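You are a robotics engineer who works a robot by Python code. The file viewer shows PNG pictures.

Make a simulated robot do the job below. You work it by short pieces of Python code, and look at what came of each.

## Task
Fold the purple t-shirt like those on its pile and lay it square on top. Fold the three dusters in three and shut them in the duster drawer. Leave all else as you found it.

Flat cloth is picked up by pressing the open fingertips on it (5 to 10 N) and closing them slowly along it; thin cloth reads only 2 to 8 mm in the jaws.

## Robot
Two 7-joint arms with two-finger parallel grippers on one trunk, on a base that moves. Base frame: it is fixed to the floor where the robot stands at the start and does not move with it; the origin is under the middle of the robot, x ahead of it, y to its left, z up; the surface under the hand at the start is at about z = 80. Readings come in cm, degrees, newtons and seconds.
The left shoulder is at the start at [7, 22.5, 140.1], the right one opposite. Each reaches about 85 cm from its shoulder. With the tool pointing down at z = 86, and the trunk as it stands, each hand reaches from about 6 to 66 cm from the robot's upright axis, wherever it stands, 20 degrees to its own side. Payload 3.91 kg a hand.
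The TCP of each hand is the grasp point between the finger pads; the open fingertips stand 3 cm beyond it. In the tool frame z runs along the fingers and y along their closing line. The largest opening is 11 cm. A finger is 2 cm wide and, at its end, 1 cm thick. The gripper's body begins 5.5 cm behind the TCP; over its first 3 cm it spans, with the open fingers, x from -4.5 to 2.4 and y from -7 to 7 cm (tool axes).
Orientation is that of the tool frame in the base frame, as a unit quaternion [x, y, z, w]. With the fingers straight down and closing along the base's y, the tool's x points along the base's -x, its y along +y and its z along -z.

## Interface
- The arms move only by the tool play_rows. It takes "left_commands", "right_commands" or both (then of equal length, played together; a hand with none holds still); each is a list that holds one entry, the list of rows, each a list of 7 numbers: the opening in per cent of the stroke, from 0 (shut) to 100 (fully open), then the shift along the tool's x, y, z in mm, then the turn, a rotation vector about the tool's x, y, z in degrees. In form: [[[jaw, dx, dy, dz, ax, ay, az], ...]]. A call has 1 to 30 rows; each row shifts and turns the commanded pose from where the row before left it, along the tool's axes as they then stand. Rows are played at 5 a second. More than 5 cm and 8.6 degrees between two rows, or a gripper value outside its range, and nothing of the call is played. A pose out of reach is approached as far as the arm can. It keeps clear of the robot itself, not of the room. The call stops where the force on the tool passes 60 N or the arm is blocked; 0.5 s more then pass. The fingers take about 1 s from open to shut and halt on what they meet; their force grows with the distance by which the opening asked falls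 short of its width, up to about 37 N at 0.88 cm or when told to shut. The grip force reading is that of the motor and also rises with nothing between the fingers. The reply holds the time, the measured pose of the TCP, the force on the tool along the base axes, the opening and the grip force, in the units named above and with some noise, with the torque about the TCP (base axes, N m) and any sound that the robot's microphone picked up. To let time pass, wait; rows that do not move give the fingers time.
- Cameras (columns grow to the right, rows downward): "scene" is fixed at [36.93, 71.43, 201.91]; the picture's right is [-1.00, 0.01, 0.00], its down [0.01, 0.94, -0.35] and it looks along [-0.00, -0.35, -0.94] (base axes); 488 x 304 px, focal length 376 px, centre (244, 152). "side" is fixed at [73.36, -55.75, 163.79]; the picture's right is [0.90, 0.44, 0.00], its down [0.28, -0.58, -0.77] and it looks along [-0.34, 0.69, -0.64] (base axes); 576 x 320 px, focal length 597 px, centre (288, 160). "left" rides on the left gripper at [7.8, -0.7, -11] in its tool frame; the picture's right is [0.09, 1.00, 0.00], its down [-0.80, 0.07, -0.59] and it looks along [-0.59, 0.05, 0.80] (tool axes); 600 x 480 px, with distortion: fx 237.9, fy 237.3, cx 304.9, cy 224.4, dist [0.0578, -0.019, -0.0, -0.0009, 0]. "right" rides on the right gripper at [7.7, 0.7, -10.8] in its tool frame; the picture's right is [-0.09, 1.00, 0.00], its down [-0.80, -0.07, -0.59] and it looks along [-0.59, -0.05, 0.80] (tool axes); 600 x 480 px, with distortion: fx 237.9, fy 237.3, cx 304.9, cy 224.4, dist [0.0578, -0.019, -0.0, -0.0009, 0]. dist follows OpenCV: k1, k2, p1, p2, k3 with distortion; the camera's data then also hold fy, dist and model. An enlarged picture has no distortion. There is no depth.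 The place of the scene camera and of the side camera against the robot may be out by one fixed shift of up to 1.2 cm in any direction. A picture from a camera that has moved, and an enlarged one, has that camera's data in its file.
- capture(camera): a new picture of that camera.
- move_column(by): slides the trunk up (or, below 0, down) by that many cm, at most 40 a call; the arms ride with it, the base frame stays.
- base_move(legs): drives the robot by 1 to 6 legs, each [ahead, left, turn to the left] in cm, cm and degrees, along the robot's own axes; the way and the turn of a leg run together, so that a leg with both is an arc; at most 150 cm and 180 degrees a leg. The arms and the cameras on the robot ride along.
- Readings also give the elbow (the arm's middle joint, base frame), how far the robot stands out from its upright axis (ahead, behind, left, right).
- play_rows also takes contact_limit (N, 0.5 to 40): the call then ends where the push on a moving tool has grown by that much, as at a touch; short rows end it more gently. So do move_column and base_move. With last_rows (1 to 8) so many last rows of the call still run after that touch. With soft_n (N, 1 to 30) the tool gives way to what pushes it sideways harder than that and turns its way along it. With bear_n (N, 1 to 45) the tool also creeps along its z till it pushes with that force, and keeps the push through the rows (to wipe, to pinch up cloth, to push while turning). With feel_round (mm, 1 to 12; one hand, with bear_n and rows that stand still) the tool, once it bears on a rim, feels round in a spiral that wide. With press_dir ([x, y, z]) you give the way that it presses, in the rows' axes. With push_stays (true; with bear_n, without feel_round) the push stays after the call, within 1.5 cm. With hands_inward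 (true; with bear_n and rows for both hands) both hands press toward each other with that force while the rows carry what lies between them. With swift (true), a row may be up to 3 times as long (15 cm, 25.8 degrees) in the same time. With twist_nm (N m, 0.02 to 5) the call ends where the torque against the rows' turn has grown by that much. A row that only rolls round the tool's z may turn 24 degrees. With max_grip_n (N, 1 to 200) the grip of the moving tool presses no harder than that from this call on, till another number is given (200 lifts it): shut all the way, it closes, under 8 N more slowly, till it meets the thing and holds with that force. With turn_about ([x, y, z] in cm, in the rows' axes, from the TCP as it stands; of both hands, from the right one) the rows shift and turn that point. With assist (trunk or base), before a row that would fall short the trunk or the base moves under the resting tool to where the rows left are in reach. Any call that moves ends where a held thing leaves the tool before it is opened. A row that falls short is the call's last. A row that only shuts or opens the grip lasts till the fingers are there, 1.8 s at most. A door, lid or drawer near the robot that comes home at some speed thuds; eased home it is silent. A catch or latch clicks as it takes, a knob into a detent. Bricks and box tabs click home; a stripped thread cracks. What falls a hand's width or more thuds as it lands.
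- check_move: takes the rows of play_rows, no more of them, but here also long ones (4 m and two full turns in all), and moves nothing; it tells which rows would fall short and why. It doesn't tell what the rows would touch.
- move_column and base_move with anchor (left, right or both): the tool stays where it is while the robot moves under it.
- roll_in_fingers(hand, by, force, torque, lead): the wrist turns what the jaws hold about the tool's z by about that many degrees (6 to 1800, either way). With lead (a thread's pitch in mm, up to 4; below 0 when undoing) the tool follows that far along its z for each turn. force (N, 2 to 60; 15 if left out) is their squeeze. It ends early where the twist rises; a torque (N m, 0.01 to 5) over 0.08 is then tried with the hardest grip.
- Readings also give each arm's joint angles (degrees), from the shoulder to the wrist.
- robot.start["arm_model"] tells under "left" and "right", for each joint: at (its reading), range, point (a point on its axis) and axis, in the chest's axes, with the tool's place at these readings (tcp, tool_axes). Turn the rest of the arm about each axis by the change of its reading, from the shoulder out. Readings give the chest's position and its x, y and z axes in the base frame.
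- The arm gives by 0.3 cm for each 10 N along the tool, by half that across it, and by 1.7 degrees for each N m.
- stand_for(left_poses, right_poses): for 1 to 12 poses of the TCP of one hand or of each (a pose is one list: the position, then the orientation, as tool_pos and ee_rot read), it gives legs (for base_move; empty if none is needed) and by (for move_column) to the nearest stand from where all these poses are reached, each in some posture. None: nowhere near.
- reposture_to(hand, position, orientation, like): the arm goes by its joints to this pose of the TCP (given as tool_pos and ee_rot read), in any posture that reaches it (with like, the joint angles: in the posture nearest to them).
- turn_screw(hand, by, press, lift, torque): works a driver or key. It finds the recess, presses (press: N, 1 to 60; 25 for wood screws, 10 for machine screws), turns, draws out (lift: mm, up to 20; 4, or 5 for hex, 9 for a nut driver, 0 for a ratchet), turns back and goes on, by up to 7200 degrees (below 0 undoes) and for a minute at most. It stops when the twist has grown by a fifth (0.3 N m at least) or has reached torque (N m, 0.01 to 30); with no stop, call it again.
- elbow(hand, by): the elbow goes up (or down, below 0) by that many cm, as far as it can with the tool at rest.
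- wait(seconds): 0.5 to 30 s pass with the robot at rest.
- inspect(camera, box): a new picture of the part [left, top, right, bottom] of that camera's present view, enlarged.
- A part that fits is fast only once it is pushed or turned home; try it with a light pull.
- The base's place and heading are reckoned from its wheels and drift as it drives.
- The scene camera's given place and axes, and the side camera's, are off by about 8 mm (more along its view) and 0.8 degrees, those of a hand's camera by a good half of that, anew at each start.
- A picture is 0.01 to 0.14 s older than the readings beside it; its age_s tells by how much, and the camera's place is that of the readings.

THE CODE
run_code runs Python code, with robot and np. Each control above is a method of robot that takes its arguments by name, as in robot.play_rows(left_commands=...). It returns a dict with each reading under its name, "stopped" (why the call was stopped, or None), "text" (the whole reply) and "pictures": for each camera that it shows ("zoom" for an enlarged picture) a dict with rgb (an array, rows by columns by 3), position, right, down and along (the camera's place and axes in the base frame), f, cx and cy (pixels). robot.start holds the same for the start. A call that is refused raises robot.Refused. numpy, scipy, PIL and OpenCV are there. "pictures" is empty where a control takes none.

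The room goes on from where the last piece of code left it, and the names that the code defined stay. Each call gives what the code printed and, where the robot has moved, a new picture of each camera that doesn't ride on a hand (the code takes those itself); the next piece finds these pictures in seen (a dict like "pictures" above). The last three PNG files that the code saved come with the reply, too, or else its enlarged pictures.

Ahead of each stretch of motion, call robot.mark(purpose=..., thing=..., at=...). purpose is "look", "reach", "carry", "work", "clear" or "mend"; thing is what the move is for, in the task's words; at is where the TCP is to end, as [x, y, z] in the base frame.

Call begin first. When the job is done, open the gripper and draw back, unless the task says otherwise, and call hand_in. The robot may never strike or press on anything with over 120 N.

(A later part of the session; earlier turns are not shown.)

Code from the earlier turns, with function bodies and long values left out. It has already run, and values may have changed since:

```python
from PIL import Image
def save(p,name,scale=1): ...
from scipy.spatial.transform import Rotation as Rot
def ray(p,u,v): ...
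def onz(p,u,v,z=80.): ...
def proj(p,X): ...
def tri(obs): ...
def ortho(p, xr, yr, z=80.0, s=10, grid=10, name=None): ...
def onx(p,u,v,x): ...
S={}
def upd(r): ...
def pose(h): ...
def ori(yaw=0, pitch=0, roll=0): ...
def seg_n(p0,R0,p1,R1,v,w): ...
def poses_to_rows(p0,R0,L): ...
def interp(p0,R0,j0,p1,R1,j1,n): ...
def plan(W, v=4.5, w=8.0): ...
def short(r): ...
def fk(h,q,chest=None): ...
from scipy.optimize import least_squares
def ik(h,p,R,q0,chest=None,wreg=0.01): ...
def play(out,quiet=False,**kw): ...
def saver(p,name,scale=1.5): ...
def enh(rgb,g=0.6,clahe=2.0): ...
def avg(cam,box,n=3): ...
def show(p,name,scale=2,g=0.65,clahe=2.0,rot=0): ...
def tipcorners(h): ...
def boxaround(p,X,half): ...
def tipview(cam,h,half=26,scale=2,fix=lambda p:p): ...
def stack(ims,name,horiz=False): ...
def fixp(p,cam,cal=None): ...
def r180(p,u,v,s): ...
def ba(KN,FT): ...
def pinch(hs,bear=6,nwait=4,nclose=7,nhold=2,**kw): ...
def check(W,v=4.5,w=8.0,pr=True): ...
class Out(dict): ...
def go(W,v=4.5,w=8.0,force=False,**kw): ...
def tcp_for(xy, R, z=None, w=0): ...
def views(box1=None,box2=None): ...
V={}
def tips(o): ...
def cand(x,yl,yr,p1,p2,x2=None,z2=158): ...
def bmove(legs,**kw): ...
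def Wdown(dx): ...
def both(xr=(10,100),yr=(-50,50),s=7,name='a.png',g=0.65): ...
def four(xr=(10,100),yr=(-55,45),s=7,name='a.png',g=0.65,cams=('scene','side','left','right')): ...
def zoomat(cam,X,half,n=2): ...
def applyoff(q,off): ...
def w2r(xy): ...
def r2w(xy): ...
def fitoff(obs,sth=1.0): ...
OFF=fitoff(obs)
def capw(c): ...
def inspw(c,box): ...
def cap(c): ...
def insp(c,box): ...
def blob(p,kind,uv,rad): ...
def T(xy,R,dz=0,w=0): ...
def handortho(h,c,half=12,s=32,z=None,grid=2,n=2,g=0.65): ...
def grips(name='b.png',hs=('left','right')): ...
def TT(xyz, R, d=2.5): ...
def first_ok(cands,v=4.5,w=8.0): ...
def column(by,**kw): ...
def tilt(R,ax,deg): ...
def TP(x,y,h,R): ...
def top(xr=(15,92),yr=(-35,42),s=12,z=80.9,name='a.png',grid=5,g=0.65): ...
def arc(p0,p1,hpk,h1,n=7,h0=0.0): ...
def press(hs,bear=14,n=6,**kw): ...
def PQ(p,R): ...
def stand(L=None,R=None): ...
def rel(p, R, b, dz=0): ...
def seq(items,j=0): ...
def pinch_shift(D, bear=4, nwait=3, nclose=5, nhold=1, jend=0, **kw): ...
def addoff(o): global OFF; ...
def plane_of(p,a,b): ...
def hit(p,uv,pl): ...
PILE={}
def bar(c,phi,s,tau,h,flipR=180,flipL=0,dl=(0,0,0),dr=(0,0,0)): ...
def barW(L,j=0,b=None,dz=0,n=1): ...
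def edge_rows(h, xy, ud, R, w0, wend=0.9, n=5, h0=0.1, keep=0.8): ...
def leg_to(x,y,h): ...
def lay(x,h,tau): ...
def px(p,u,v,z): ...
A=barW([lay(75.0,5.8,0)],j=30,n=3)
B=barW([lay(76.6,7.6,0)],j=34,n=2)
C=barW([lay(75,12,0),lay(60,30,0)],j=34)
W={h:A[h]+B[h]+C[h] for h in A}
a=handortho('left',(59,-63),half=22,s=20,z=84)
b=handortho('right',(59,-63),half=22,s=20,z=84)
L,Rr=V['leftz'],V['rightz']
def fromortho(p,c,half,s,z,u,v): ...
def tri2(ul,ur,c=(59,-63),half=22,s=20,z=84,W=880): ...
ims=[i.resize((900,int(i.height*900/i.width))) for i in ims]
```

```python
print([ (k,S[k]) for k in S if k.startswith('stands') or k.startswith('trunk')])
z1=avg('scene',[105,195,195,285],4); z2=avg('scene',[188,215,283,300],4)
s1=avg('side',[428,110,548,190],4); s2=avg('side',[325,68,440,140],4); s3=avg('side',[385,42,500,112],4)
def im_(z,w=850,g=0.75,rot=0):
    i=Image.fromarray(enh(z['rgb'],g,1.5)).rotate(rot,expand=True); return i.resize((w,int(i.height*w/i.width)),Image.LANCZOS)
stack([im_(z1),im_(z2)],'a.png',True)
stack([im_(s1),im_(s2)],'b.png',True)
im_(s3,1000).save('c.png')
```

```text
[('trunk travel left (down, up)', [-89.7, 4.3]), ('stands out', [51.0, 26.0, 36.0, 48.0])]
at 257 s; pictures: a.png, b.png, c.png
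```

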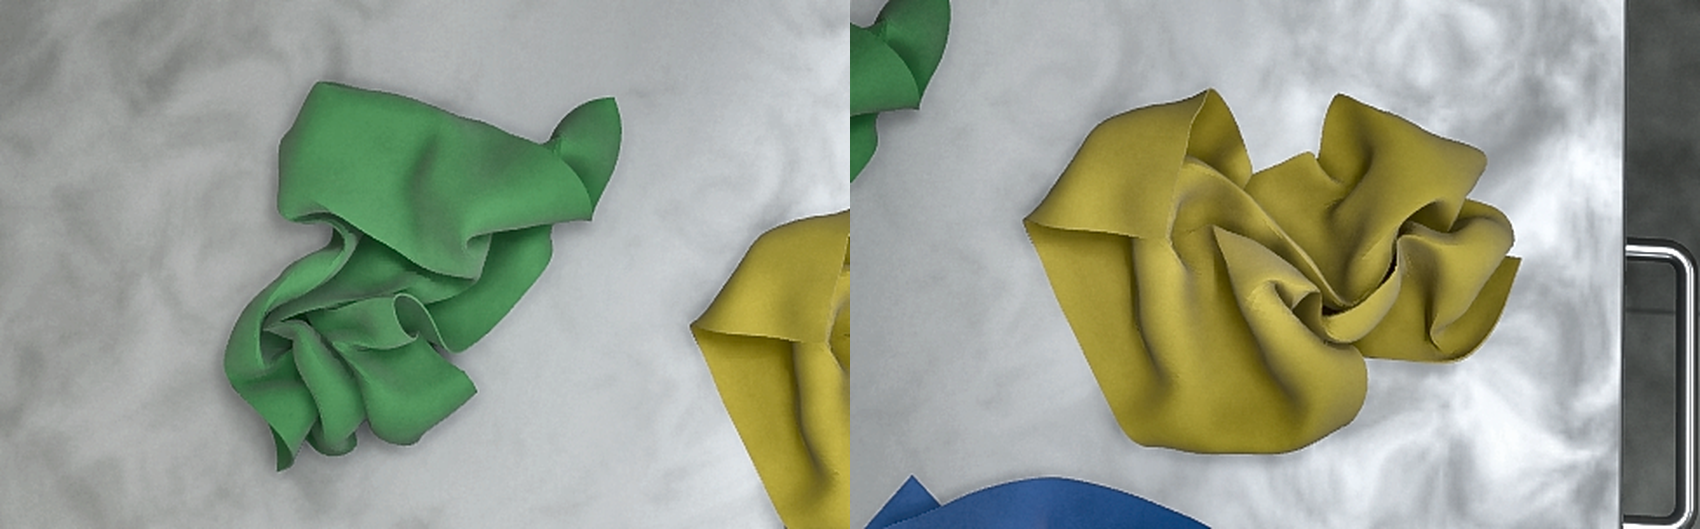

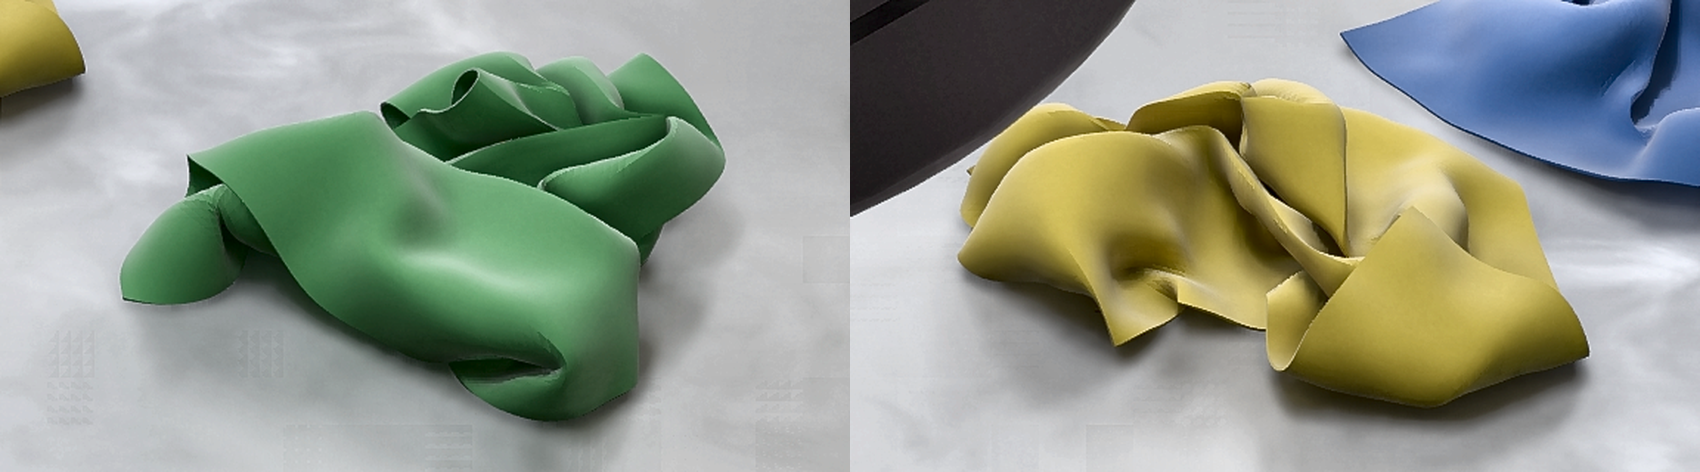

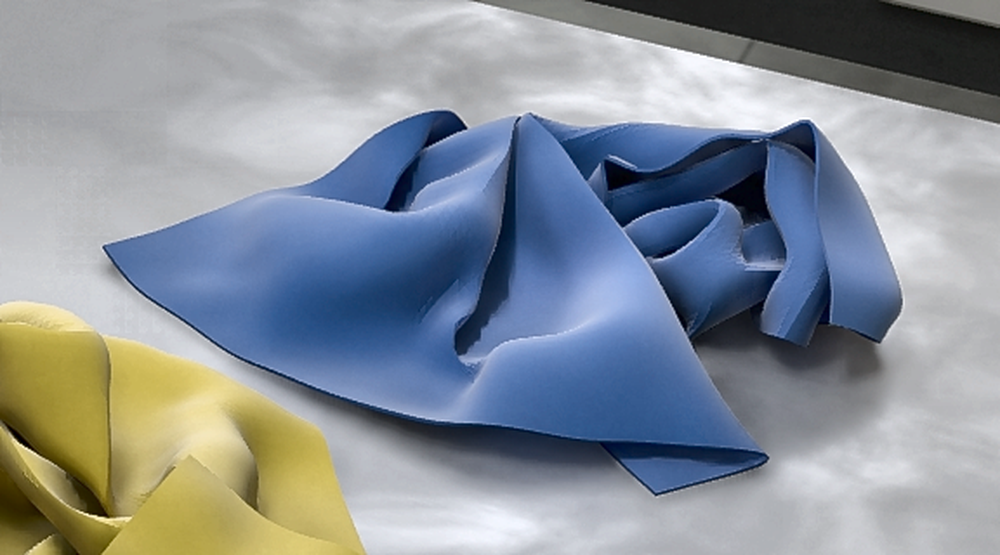

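```python
OFF0=OFF.copy()
def uvz(z,u,v,w=850,off=0): k=z['rgb'].shape[1]/w; return ((u-off)*k,v*k)
def tri_(p1,uv1,p2,uv2):
    o1,d1=ray(p1,*uv1); o2,d2=ray(p2,*uv2)
    A=np.stack([d1,-d2],1); t=np.linalg.lstsq(A,o2-o1,rcond=None)[0]; a=o1+t[0]*d1; b=o2+t[1]*d2
    return (a+b)/2,np.linalg.norm(a-b)
Y={}
for nm,a,b in [('A',(1168,238),(1415,208)),('F1',(1025,220),(1588,355)),('curl',(1210,92),(1280,370)),('B',(1340,95),(1115,345)),('C',(1520,258),(968,172)),('D',(1215,228),(1345,235)),('n',(1310,155),(1178,305)),('e',(1485,158),(960,260)),('f',(1135,440),(1520,183))]:
    X,e=tri_(z2,uvz(z2,*a,off=850),s2,uvz(s2,*b,off=850)); Y[nm]=r2w(X); print('Y',nm,np.round(r2w(X),1),round(e,2))
G={}
for nm,a,b in [('A',(613,98),(124,298)),('B',(591,220),(189,157)),('m',(470,275),(372,113)),('k',(320,82),(555,420)),('C',(278,470),(647,54)),('D',(476,392),(383,105)),('loop',(403,297),(470,72))]:
    X,e=tri_(z1,uvz(z1,*a),s1,uvz(s1,*b)); G[nm]=r2w(X); print('G',nm,np.round(r2w(X),1),round(e,2))
Bq=[r2w(onz(s3,*uvz(s3,u,v,1000),z)) for u,v,z in [(105,247,80.6),(240,357,80.6),(430,420,81.5),(600,440,82),(765,458,81.5),(655,493,80.6)]]
print(np.round(Bq,1),np.linalg.norm(np.diff(Bq,axis=0),axis=1).sum())
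```

```text
Y A [46.8 62.1] 0.03
Y F1 [54.1 61. ] 0.23
Y curl [44.8 54.7] 0.57
Y B [38.4 54.7] 0.17
Y C [29.4 62.7] 0.2
Y D [44.5 61.5] 0.11
Y n [39.8 57.7] 0.37
Y e [31.1 57.8] 0.11
Y f [48.5 71.4] 0.14
G A [59.2 48.8] 0.27
G B [59.5 55.7] 0.34
G m [65.4 58.8] 0.24
G k [75.  48.1] 0.75
G C [74.3 68.5] 0.61
G D [65.3 64.5] 0.29
G loop [68.3 60.1] 0.15
[[38.9 79.1]
 [45.  74.6]
 [51.7 72.2]
 [56.9 72.7]
 [61.6 74.7]
 [58.9 72.7]] 28.557884424446804
at 257 s; pictures: none, as the robot has not moved
```

```python
robot.mark(purpose='reach',thing='yellow duster',at=[37,60,113])
lg=leg_to(-4,59,0); print(lg)
r=bmove([lg])
ims=[Image.fromarray(enh(cap(h)['rgb'],0.7,1.5)).rotate(180).resize((900,720)) for h in('left','right')]
stack(ims,'a.png',True)
```

```text
[-34.16641556599819, 104.43744681807753, 11.3]
t=263.0 stopped=None
  l p=[36.94, 61.76, 113.41] z^=[-0.0, -0.0, -1.0] F=[0.4, -0.3, 1.1] w=3.78 gf=0.1 J=[109.3, 17.1, -111.2, 108.8, -69.5, 12.5, 101.6]
  r p=[40.97, 42.34, 113.35] z^=[-0.0, -0.0, -1.0] F=[-1.5, -2.2, 0.7] w=3.74 gf=0.2 J=[111.2, 39.7, -116.8, 110.9, -72.3, 10.5, 58.1]
  base [-3.63, 58.55, 0.2] chest [-3.29, 58.75, 140.16]
at 263 s; pictures: scene, side, a.png
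```

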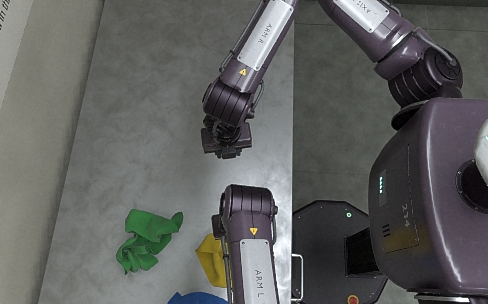

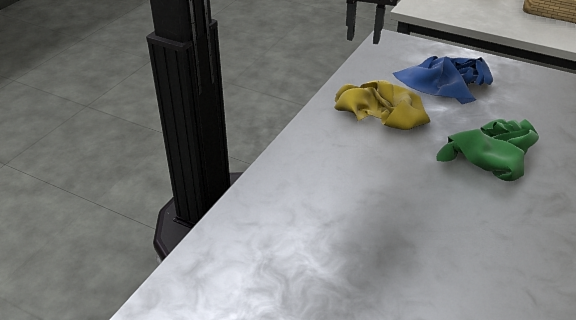

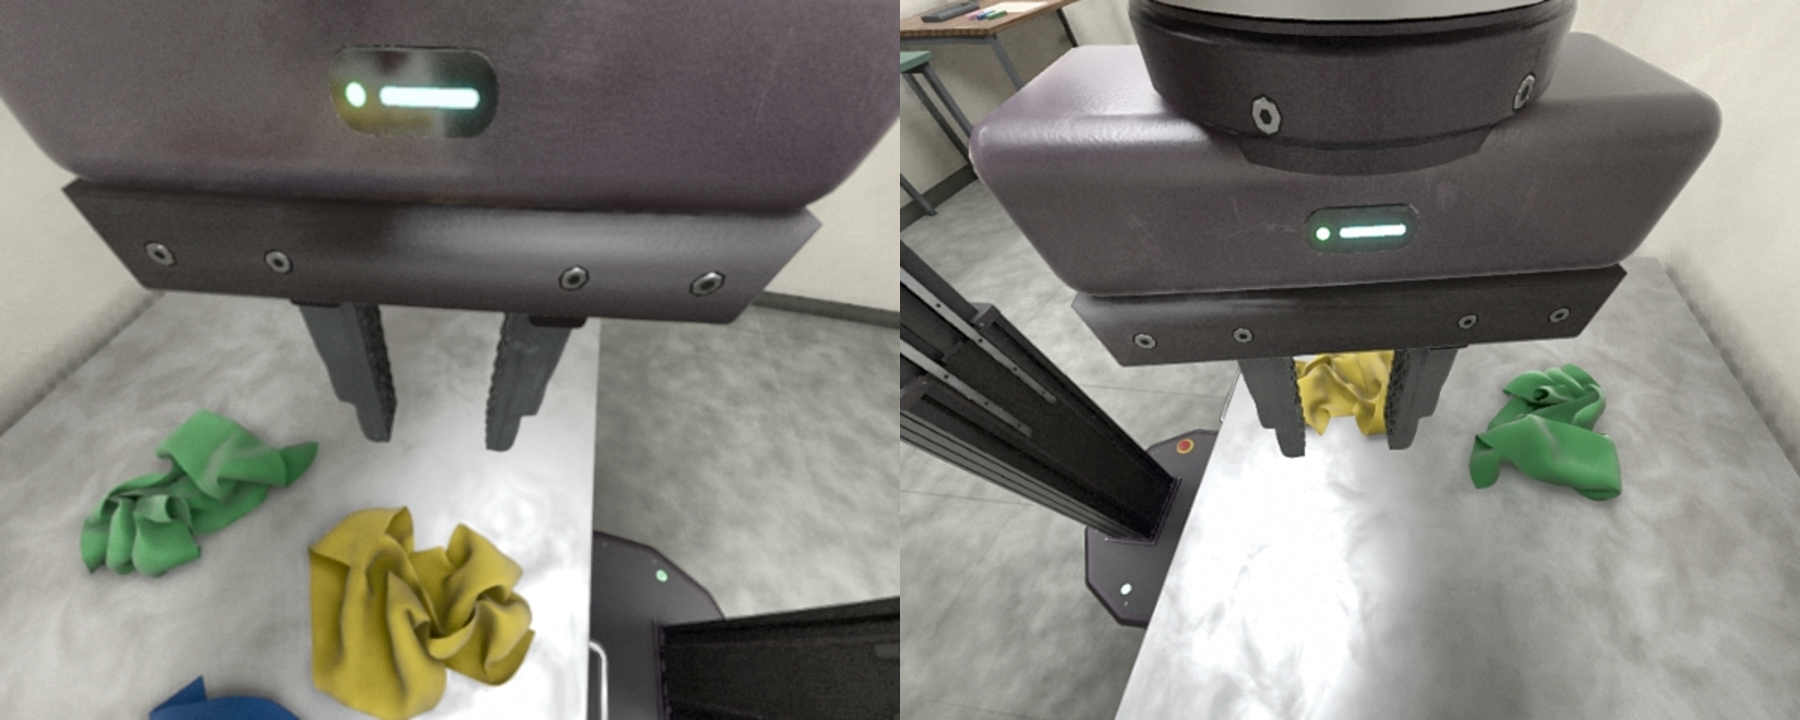

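```python
def hb(u0,v0,u1,v1,k=1.5): return [600-u1/k,480-v1/k,600-u0/k,480-v0/k]
yl=avg('left',hb(290,490,560,719),5); gl=avg('left',hb(65,395,335,595),5)
gr=avg('right',hb(550,350,740,515),5); yr=avg('right',hb(370,340,520,450),5)
im_(yl,1100,0.7,180).save('a.png')
stack([im_(gl,900,0.7,180),im_(gr,800,0.7,180)],'b.png',True)
im_(yr,900,0.9,180).save('c.png')
```

```text
at 263 s; pictures: a.png, b.png, c.png
```

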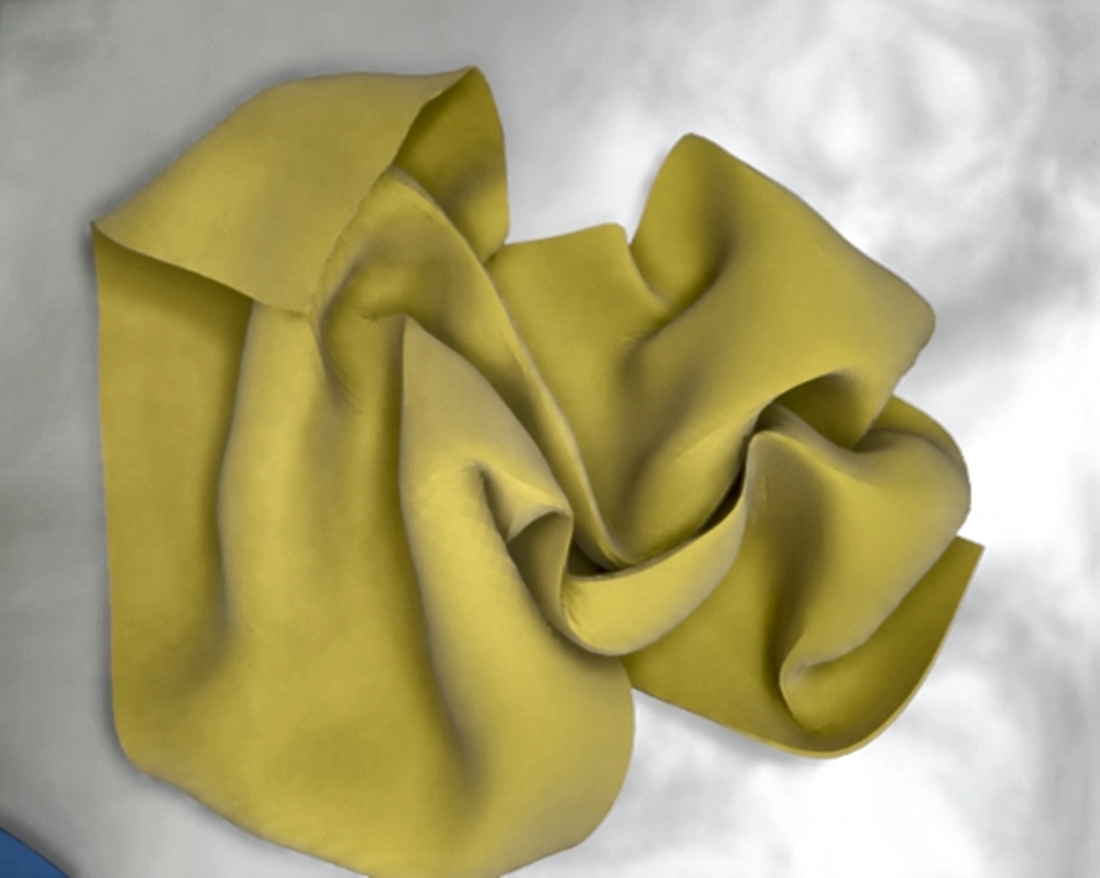

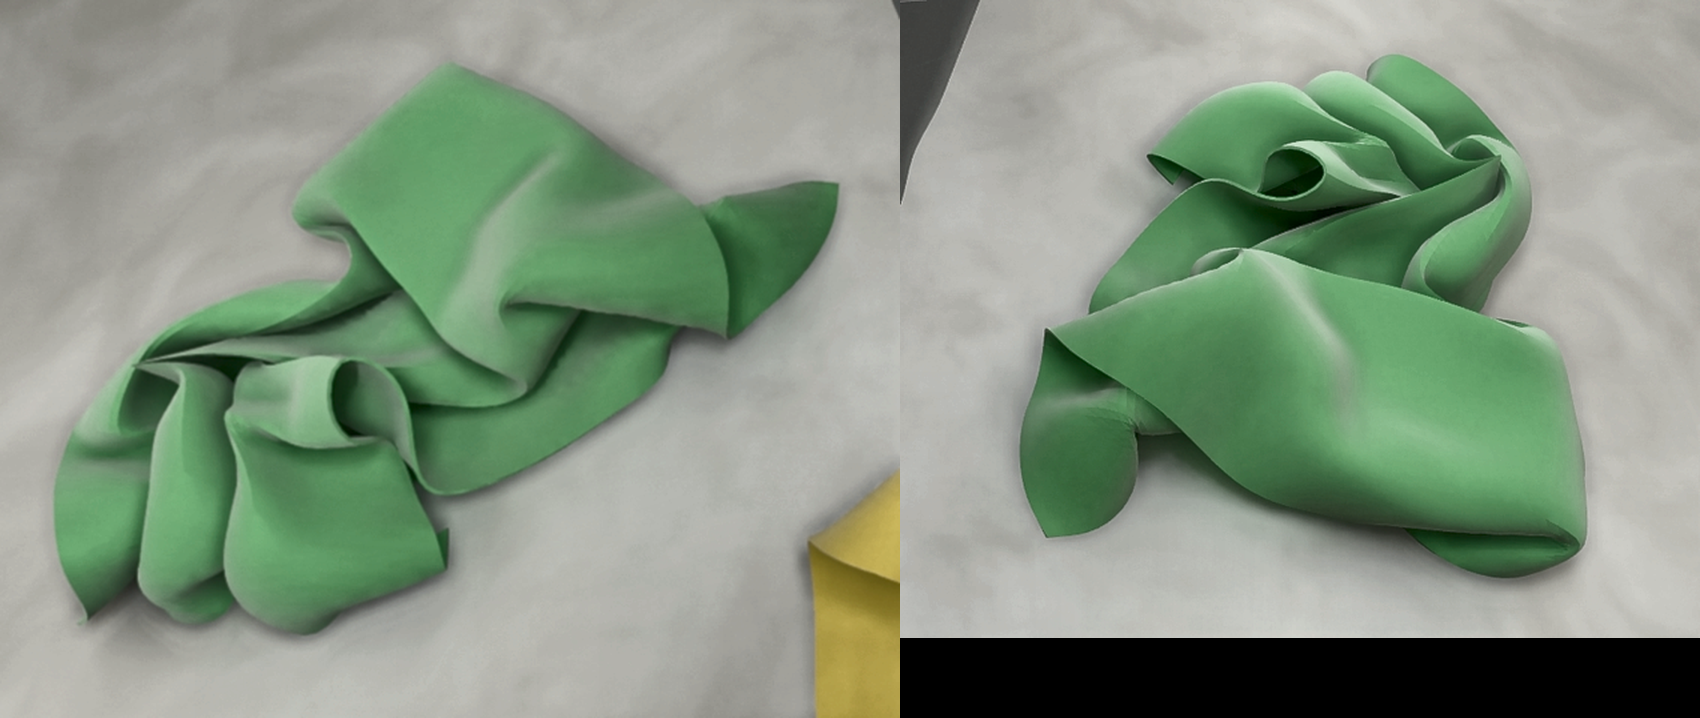

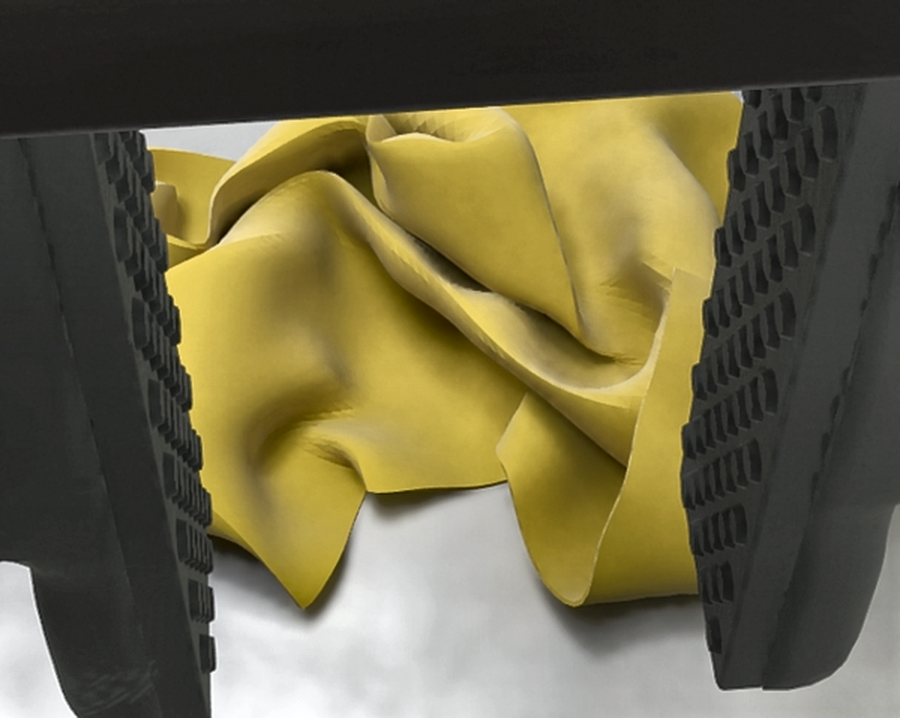

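```python
def uvh(z,u,v,w,off=0):
    H,W_=z['rgb'].shape[:2]; k=W_/w; return (W_-(u-off)*k,H-v*k)
def undo(p,o): 
    q=dict(p); Rz=Rot.from_euler('z',-o[2],degrees=True); q['position']=Rz.apply(np.array(p['position'])-[o[0],o[1],0])
    for k in('right','down','along'): q[k]=Rz.apply(q[k])
    return q
Zw={k:undo(v,OFF0) for k,v in dict(z1=z1,z2=z2,s1=s1,s2=s2,s3=s3).items()}
# (left-hand pic, uv), (right-hand pic, uv), scene, side
feat={'yB':[(yl,uvh(yl,690,134,1100)),(yr,uvh(yr,305,608,900)),('z2',uvz(z2,1340,95,off=850)),('s2',uvz(s2,1115,345,off=850))],
'yA':[(yl,uvh(yl,305,313,1100)),(yr,uvh(yr,676,268,900)),('z2',uvz(z2,1168,238,off=850)),('s2',uvz(s2,1415,208,off=850))],
'yD':[(yl,uvh(yl,405,317,1100)),(yr,uvh(yr,582,337,900)),('z2',uvz(z2,1215,228,off=850)),('s2',uvz(s2,1345,235,off=850))],
'yC':[(yl,uvh(yl,984,546,1100)),('z2',uvz(z2,1520,258,off=850)),('s2',uvz(s2,968,172,off=850))],
'yF':[(yl,uvh(yl,93,222,1100)),('z2',uvz(z2,1025,220,off=850)),('s2',uvz(s2,1588,355,off=850))],
'gA':[(gl,uvh(gl,838,183,900)),(gr,uvh(gr,1047,537,800,900)),('z1',uvz(z1,613,98)),('s1',uvz(s1,124,298))],
'gB':[(gl,uvh(gl,727,338,900)),(gr,uvh(gr,1045,329,800,900)),('z1',uvz(z1,591,220)),('s1',uvz(s1,189,157))],
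'gD':[(gl,uvh(gl,446,570,900)),(gr,uvh(gr,1147,156,800,900)),('z1',uvz(z1,476,392)),('s1',uvz(s1,383,105))]}
def solve(o,pr=False):
    e=[]
    for k,ob in feat.items():
        X,res=tri([((applyoff(Zw[p],o) if isinstance(p,str) else p),)+tuple(uv) for p,uv in ob]); e+=res
        if pr: print(k,X.round(1),np.round(res,2))
    return e
s_=least_squares(lambda o:solve(o),OFF0); print(s_.x); solve(s_.x,True)
OFF=s_.x.copy(); Z={k:applyoff(v,OFF) for k,v in Zw.items()}
for nm,a,b in [('curltop',(420,110),(622,485)),('curl',(475,68),(578,605)),('n1',(505,245),(505,482)),('n2',(620,225),(366,492))]:
    print(nm,*[np.round(x,2) for x in tri([(yl,)+uvh(yl,*a,1100),(yr,)+uvh(yr,*b,900)])])
print('outer',[np.round(x,2) for x in tri([(yl,)+uvh(yl,270,85,1100),(Z['s2'],)+uvz(s2,1440,405,off=850)])])
print('e',[np.round(x,2) for x in tri([(yl,)+uvh(yl,935,320,1100),(Z['s2'],)+uvz(s2,960,260,off=850)])])
```

```text
[-0.21184948  0.93862142  2.50853546]
yB [35.9 57.2 80.7] [0.18 0.11 0.04 0.17]
yA [43.8 65.1 84.5] [0.32 0.32 0.02 0.12]
yD [41.7 64.3 82.9] [0.31 0.45 0.08 0.3 ]
yC [26.4 64.9 80.8] [0.08 0.11 0.12]
yF [51.3 64.3 81.3] [0.24 0.02 0.24]
gA [56.7 52.4 80.4] [0.4  0.55 0.22 0.08]
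gB [56.8 59.3 82.1] [0.37 0.57 0.3  0.17]
gD [62.1 68.3 80.6] [0.42 0.72 0.31 0.16]
curltop [43.02 59.5  83.55] [0.29 0.29]
curl [42.29 57.46 81.63] [0.29 0.29]
n1 [40.21 61.5  79.85] [0.19 0.19]
n2 [37.08 60.27 80.85] [0.24 0.24]
outer [array([47.84, 59.34, 81.07]), array([0.55, 0.55])]
e [array([28.27, 60.12, 80.26]), array([0.04, 0.04])]
at 263 s; pictures: none, as the robot has not moved
```

```python
def dens(c,n=20):
    c=np.array(c,float); return np.concatenate([np.linspace(c[i],c[i+1],n,endpoint=False) for i in range(len(c)-1)]+[c[-1:]])
def curve3(p1,c1,p2,c2,n=2):
    out=[]; D=dens(c2)
    for a in dens(c1,n):
        best=min((tri_(p1,a,p2,b) for b in D),key=lambda t:t[1]); out.append(np.r_[best[0],best[1]])
    return np.array(out)
sY=zoomat('side',[40,62,82],48,4); im_(sY,1400,0.75).save('a.png')
print(curve3(yl,[uvh(yl,*q,1100) for q in[(692,134),(760,175),(810,210),(870,265),(935,315)]],Z['s2'],[uvz(s2,*q,off=850) for q in[(1115,345),(1105,320),(1093,297),(1050,286),(1000,280),(970,272),(960,260)]]).round(1))
print(curve3(yl,[uvh(yl,*q,1100) for q in[(305,313),(250,298),(190,272),(130,250),(93,222)]],Z['s2'],[uvz(s2,*q,off=850) for q in[(1415,208),(1445,240),(1480,265),(1545,283),(1575,312),(1588,355)]]).round(1))
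p=cap('left'); print([onz(p,600-u/1.5,480-v/1.5,80.3).round(1) for u,v in[(600,330),(593,530),(587,700)]])
I,_=ortho(dict(yl,rgb=enh(yl['rgb'],0.7,1.5)),(24,54),(52,80),z=82.3,s=32,grid=2); I.save('b.png')
```

```text
[[35.8 57.3 80.7  0.3]
 [34.9 57.8 81.5  0. ]
 [33.8 58.2 81.8  0. ]
 [33.  58.4 81.6  0. ]
 [32.3 58.6 81.4  0. ]
 [31.3 58.9 81.   0. ]
 [30.3 59.3 80.5  0. ]
 [29.3 59.6 80.2  0. ]
 [28.3 60.  80.3  0. ]]
[[44.2 65.2 84.2  0. ]
 [45.1 65.2 83.6  0. ]
 [45.9 65.2 83.2  0. ]
 [46.8 65.1 83.1  0. ]
 [47.7 65.  83.1  0. ]
 [48.6 65.  83.1  0.1]
 [49.7 64.9 82.7  0. ]
 [50.8 64.6 81.3  0. ]
 [51.3 64.3 81.3  0.5]]
[array([21.3, 19.9, 80.3]), array([21.2, 53.6, 80.3]), array([21.4, 68.7, 80.3])]
at 263 s; pictures: a.png, b.png
```

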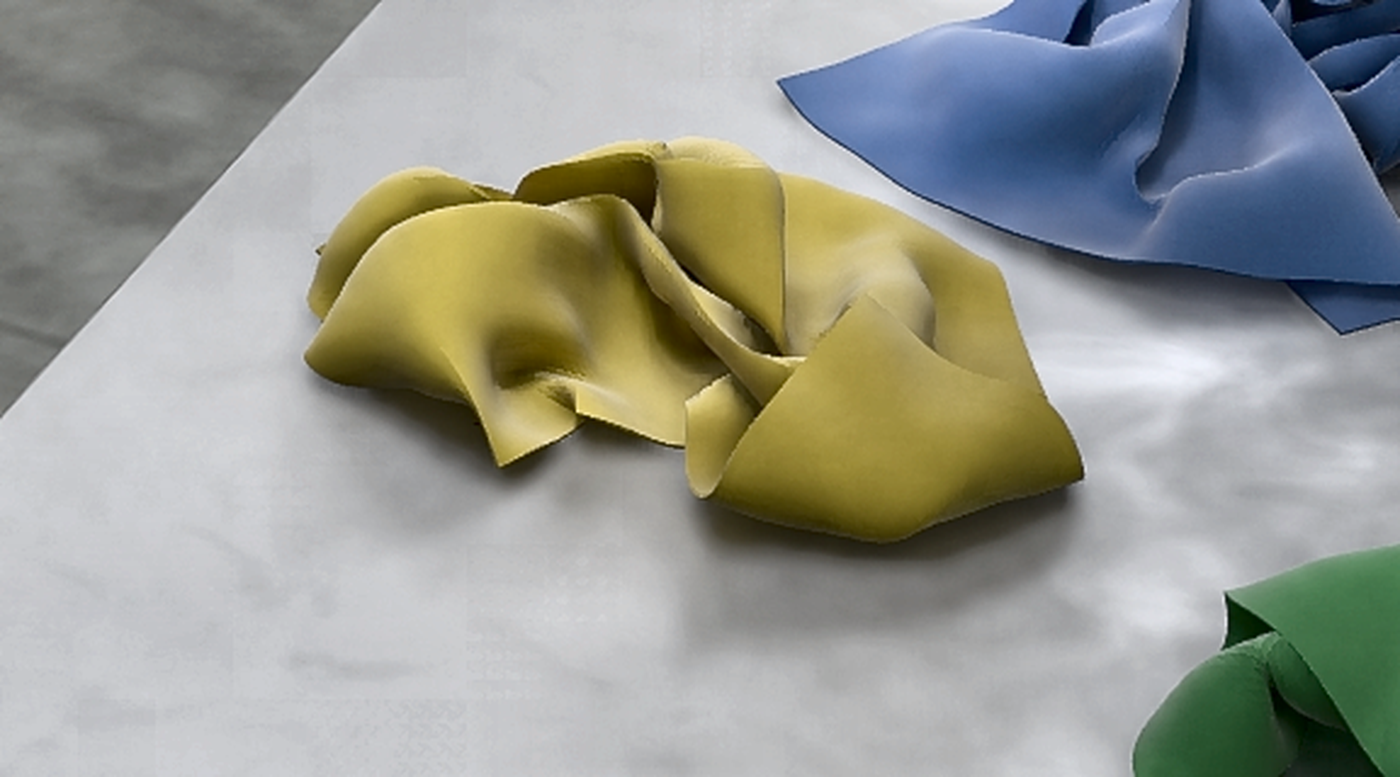

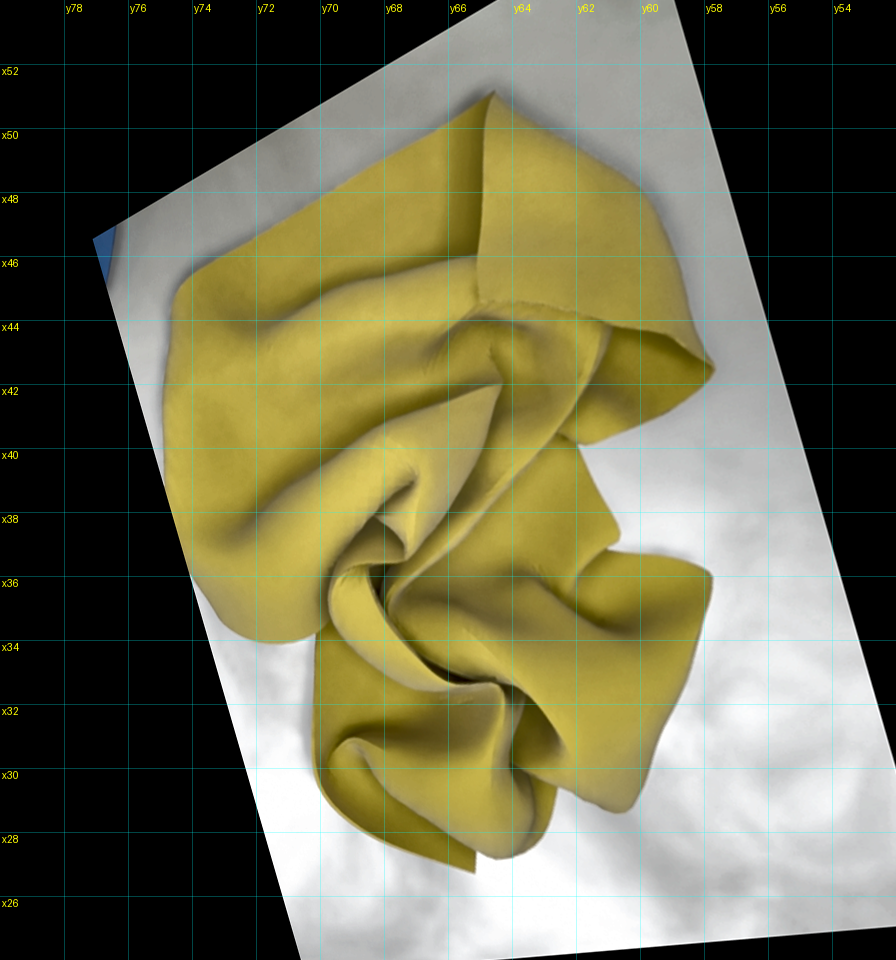

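```python
RA=ori(0,0,-35); print(RA.apply([0,0,1]).round(2),RA.apply([1,0,0]).round(2))
W={'left':[(TP(46,69,16,ori(-15,0,-28)),ori(-15,0,-28),33),(TP(48,66.6,6.2,RA),RA,33)]}
W2={'left':W['left']+[(TP(48,64.3,2.5,RA),RA,33),(TP(48,62.7,2.4,RA),RA,33),(TP(48,62.7,9,RA),RA,33),(TP(45,66,30,ori(-90)),ori(-90),33)]}
print(check(W2))
```

```text
[ 0.   -0.57 -0.82] [-1.  0.  0.]
CHECK: every row is in reach
True
at 263 s; pictures: scene, side
```

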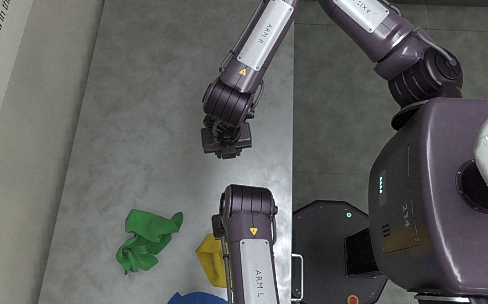

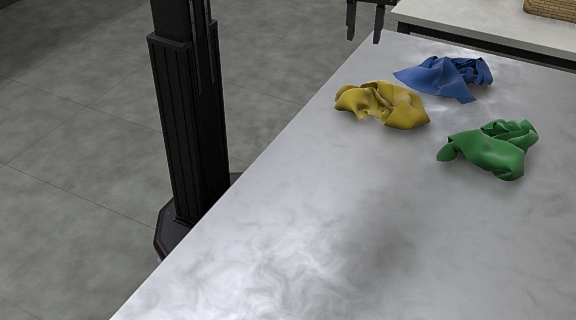

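```python
robot.mark(purpose='reach',thing='yellow duster',at=[48,64.4,85.2])
r=go(W)
a=avg('left',[170,40,440,260],3); s=zoomat('side',[47,64,84],40,3)
stack([im_(a,850,0.7,180),im_(s,850,0.75)],'a.png',True)
```

```text
t=266.4 stopped=None
  l p=[48.25, 68.29, 88.91] z^=[-0.01, -0.57, -0.82] F=[0.8, -1.1, 2.1] w=3.78 gf=0.1 J=[64.9, 29.7, -106.2, 63.7, -34.6, 21.4, 126.7]
  r p=[41.01, 42.38, 113.33] z^=[-0.0, -0.0, -1.0] F=[-1.2, -0.6, 0.8] w=3.74 gf=0.1 J=[111.2, 39.7, -116.8, 110.9, -72.3, 10.5, 58.2]
  TEXT: left joints allow a turn about the tool's z of: [330.0, -130.0]
at 266 s; pictures: scene, side, a.png
```

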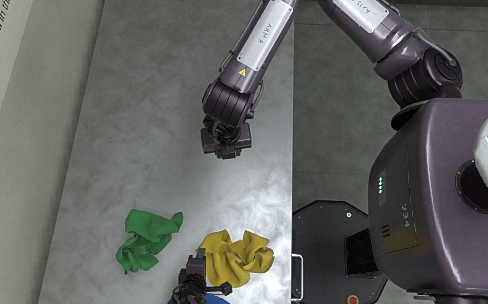

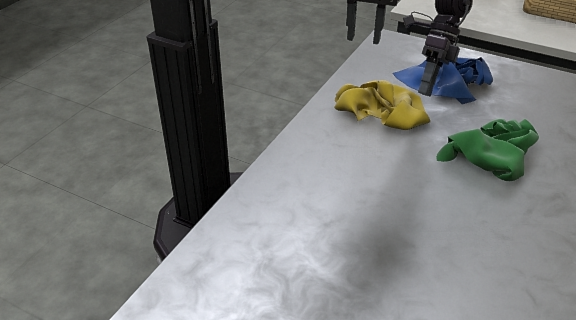

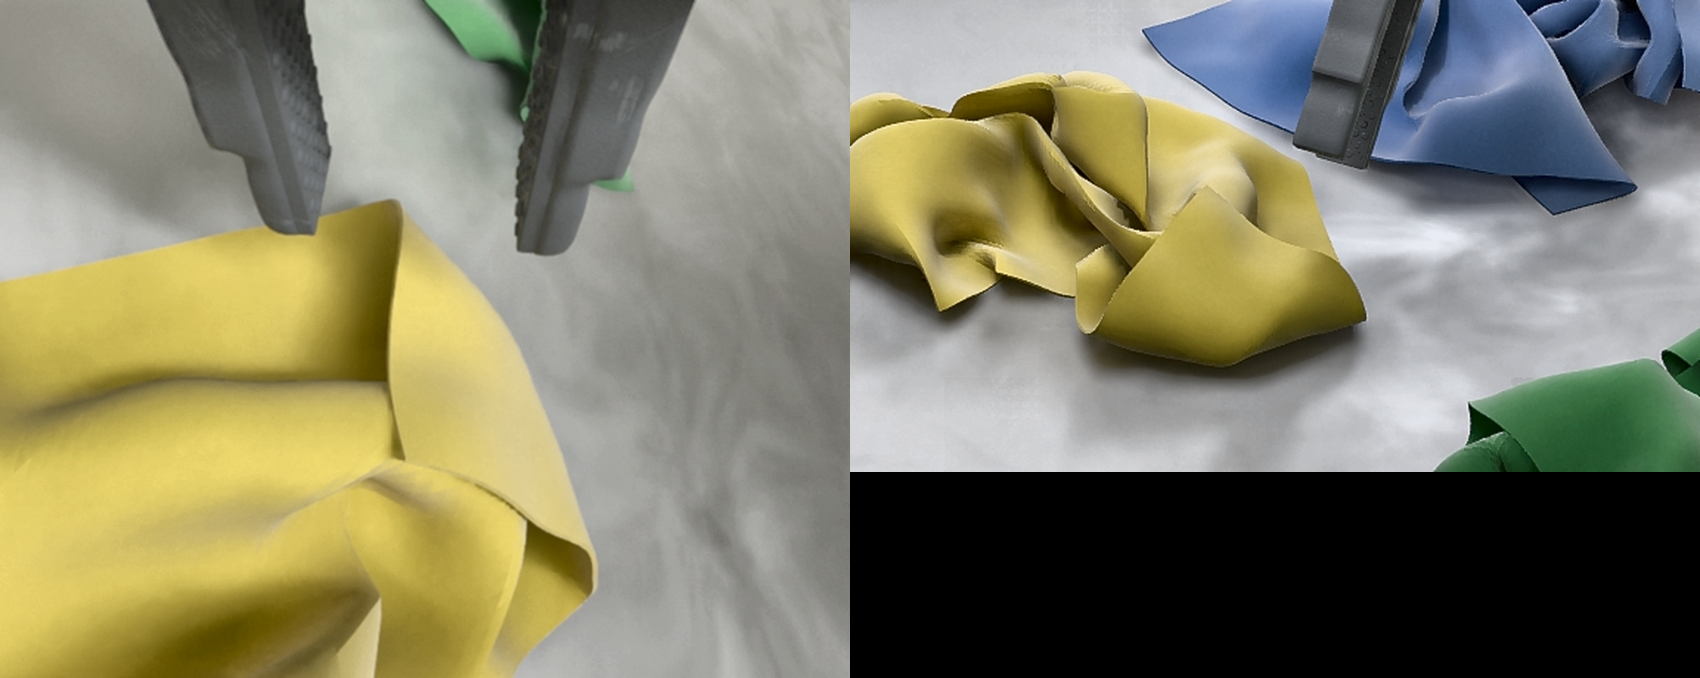

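```python
for nm,u1,u2 in[('A',(305,313),(403,459)),('F',(93,222),(398,202)),('ridge',(250,298),(388,382))]:
    print(nm,[np.round(x,2) for x in tri([(yl,)+uvh(yl,*u1,1100),(a,)+uvh(a,*u2,850)])])
robot.mark(purpose='reach',thing='yellow duster',at=[47.9,64.3,85.1])
r=go({'left':[(TP(47.9,64.3,2.5,RA),RA,33),(TP(47.9,62.5,2.3,RA),RA,33,2)]},v=2)
a2=avg('left',[170,40,440,260],2); im_(a2,850,0.7,180).save('a.png')
```

```text
A [array([44.01, 65.22, 84.35]), array([0.12, 0.12])]
F [array([51.35, 64.44, 81.54]), array([0.04, 0.04])]
ridge [array([45.76, 65.17, 83.33]), array([0.12, 0.12])]
t=267.9 stopped=None
  l p=[47.94, 64.18, 85.07] z^=[0.01, -0.57, -0.82] F=[1.0, 1.5, 2.5] w=3.78 gf=0.0 J=[59.8, 21.3, -105.4, 54.7, -32.0, 20.0, 126.2]
  r p=[41.0, 42.34, 113.33] z^=[-0.0, -0.0, -1.0] F=[-0.5, -2.1, 1.2] w=3.74 gf=0.1 J=[111.2, 39.7, -116.8, 111.0, -72.3, 10.5, 58.2]
  TEXT: left joints allow a turn about the tool's z of: [330.0, -130.0]
at 268 s; pictures: scene, side, a.png
```

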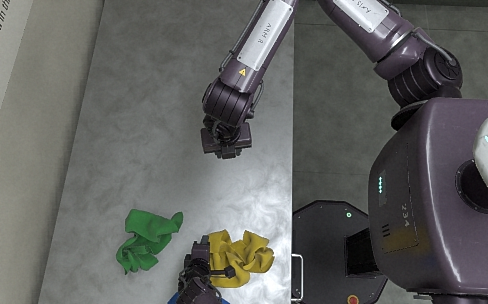

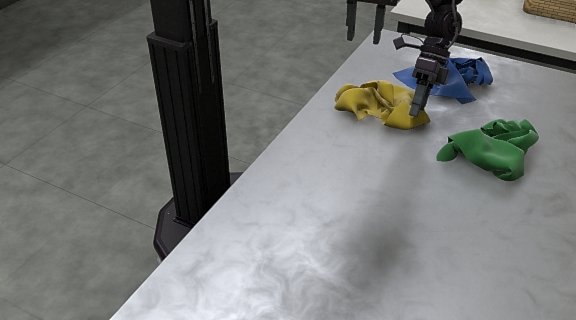

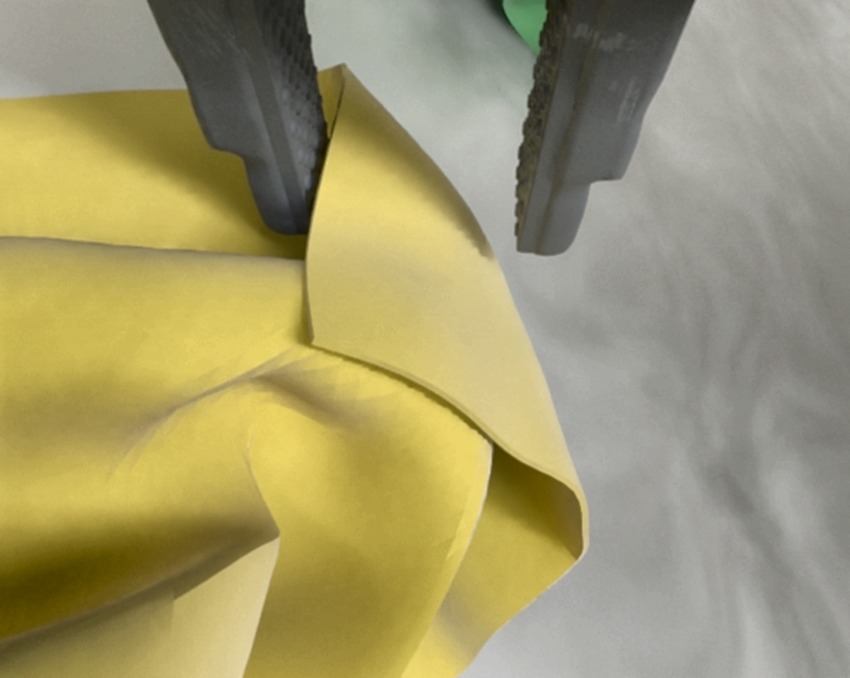

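```python
r=pinch_shift({'left':(0,0.45,-0.45)},bear=0,nwait=0,nclose=5,nhold=3,max_grip_n=14)
a2=avg('left',[170,40,440,260],2); im_(a2,850,0.7,180).save('a.png')
```

```text
t=269.9 stopped=None
  l p=[47.91, 64.76, 84.61] z^=[0.0, -0.57, -0.82] F=[1.6, -2.2, 3.3] w=1.39 gf=0.0 J=[59.3, 21.2, -105.5, 53.5, -31.9, 20.9, 125.5]
  r p=[41.0, 42.36, 113.33] z^=[-0.0, -0.0, -1.0] F=[-0.3, -2.1, 1.4] w=3.74 gf=0.1 J=[111.2, 39.7, -116.8, 110.9, -72.3, 10.5, 58.2]
  TEXT: left joints allow a turn about the tool's z of: [330.0, -140.0]
at 270 s; pictures: scene, side, a.png
```

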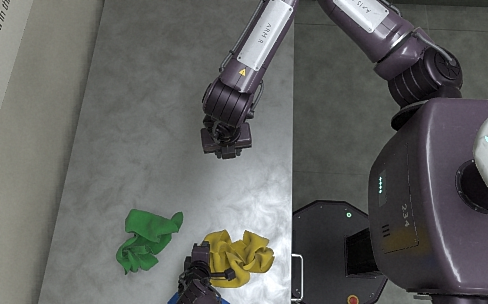

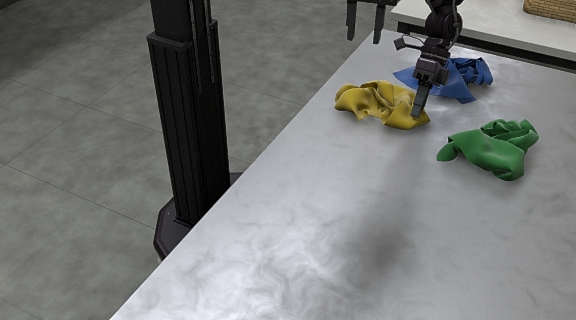

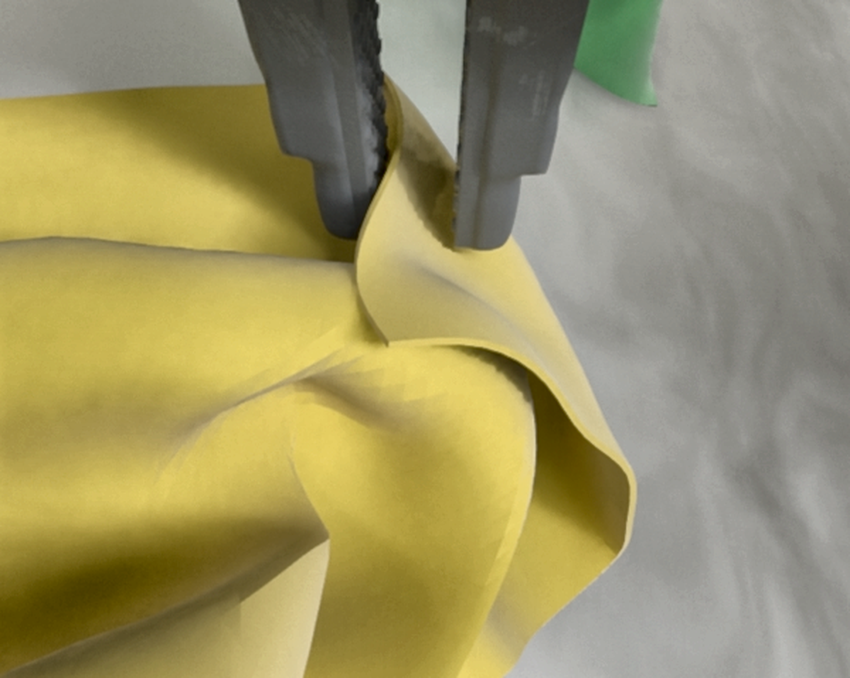

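```python
r=upd(robot.play_rows(left_commands=[[[0,0,0,0,0,0,0]]*4],max_grip_n=14)); print(short(r))
a2=avg('left',[170,40,440,260],2); im_(a2,850,0.7,180).save('a.png')
```

```text
t=271.3 stopped=None
  l p=[47.93, 64.74, 84.6] z^=[-0.0, -0.57, -0.82] F=[1.4, -0.6, 2.3] w=0.2 gf=15.7 J=[59.3, 21.0, -105.5, 53.2, -32.2, 21.1, 125.5]
  r p=[41.0, 42.36, 113.33] z^=[-0.0, -0.0, -1.0] F=[-0.4, -2.2, 1.4] w=3.74 gf=0.1 J=[111.2, 39.7, -116.8, 111.0, -72.3, 10.5, 58.2]
at 271 s; pictures: scene, side, a.png
```

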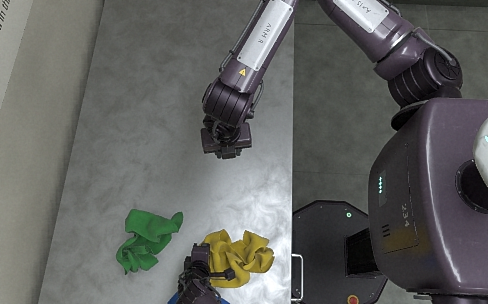

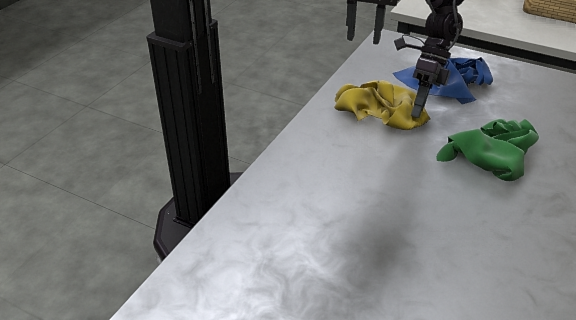

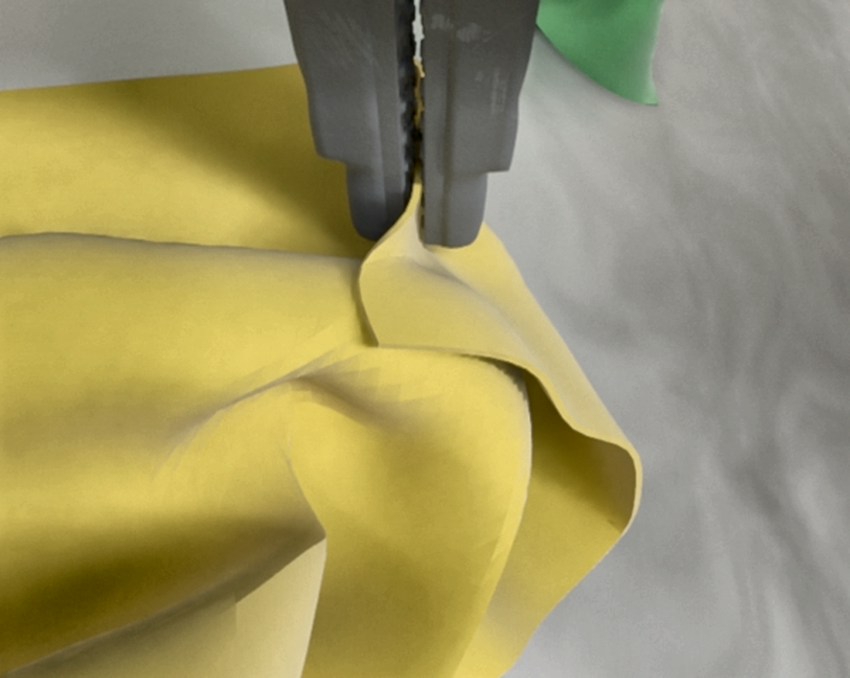

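```python
R90=ori(-90)
for hz in (39,36,33,31):
    W={'left':[(TP(47,64,10,ori(-10,0,-25)),ori(-10,0,-25),0),(TP(41,64,hz,R90),R90,0)]}
    print(hz,check(W))
```

```text
CHECK: every row is in reach
39 True
CHECK: every row is in reach
36 True
CHECK: every row is in reach
33 True
CHECK: every row is in reach
31 True
at 271 s; pictures: scene, side
```

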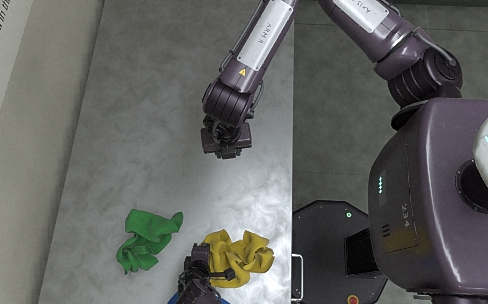

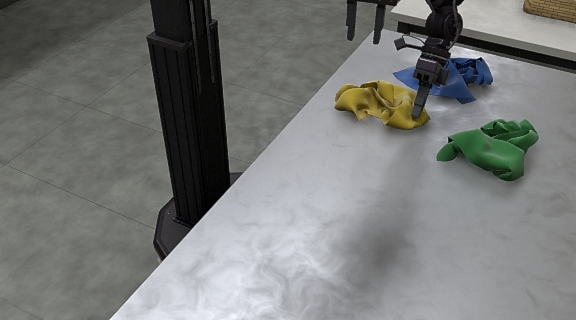

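```python
robot.mark(purpose='carry',thing='yellow duster',at=[41,67,122.3])
W={'left':[(TP(47,64,10,ori(-10,0,-25)),ori(-10,0,-25),0),(TP(41,67,39,R90),R90,0)]}
r=go(W,v=3.5)
ims=[Image.fromarray(enh(cap(h)['rgb'],0.7,1.5)).rotate(180).resize((750,600)) for h in('left','right')]
stack(ims,'a.png',True)
s=avg('side',[330,0,480,135],2); im_(s,900).save('b.png')
```

```text
t=275.3 stopped=None
  l p=[40.69, 66.96, 122.35] z^=[0.0, -0.0, -1.0] F=[-0.3, 0.4, 0.4] w=0.2 gf=14.9 J=[125.3, 24.1, -115.5, 108.0, -70.4, 26.8, 81.2]
  r p=[41.01, 42.33, 113.34] z^=[-0.0, -0.0, -1.0] F=[0.1, -1.3, 0.1] w=3.74 gf=0.1 J=[111.2, 39.7, -116.8, 110.9, -72.3, 10.5, 58.1]
  TEXT: left joints allow a turn about the tool's z of: [270.0, -90.0]
at 276 s; pictures: scene, side, a.png, b.png
```

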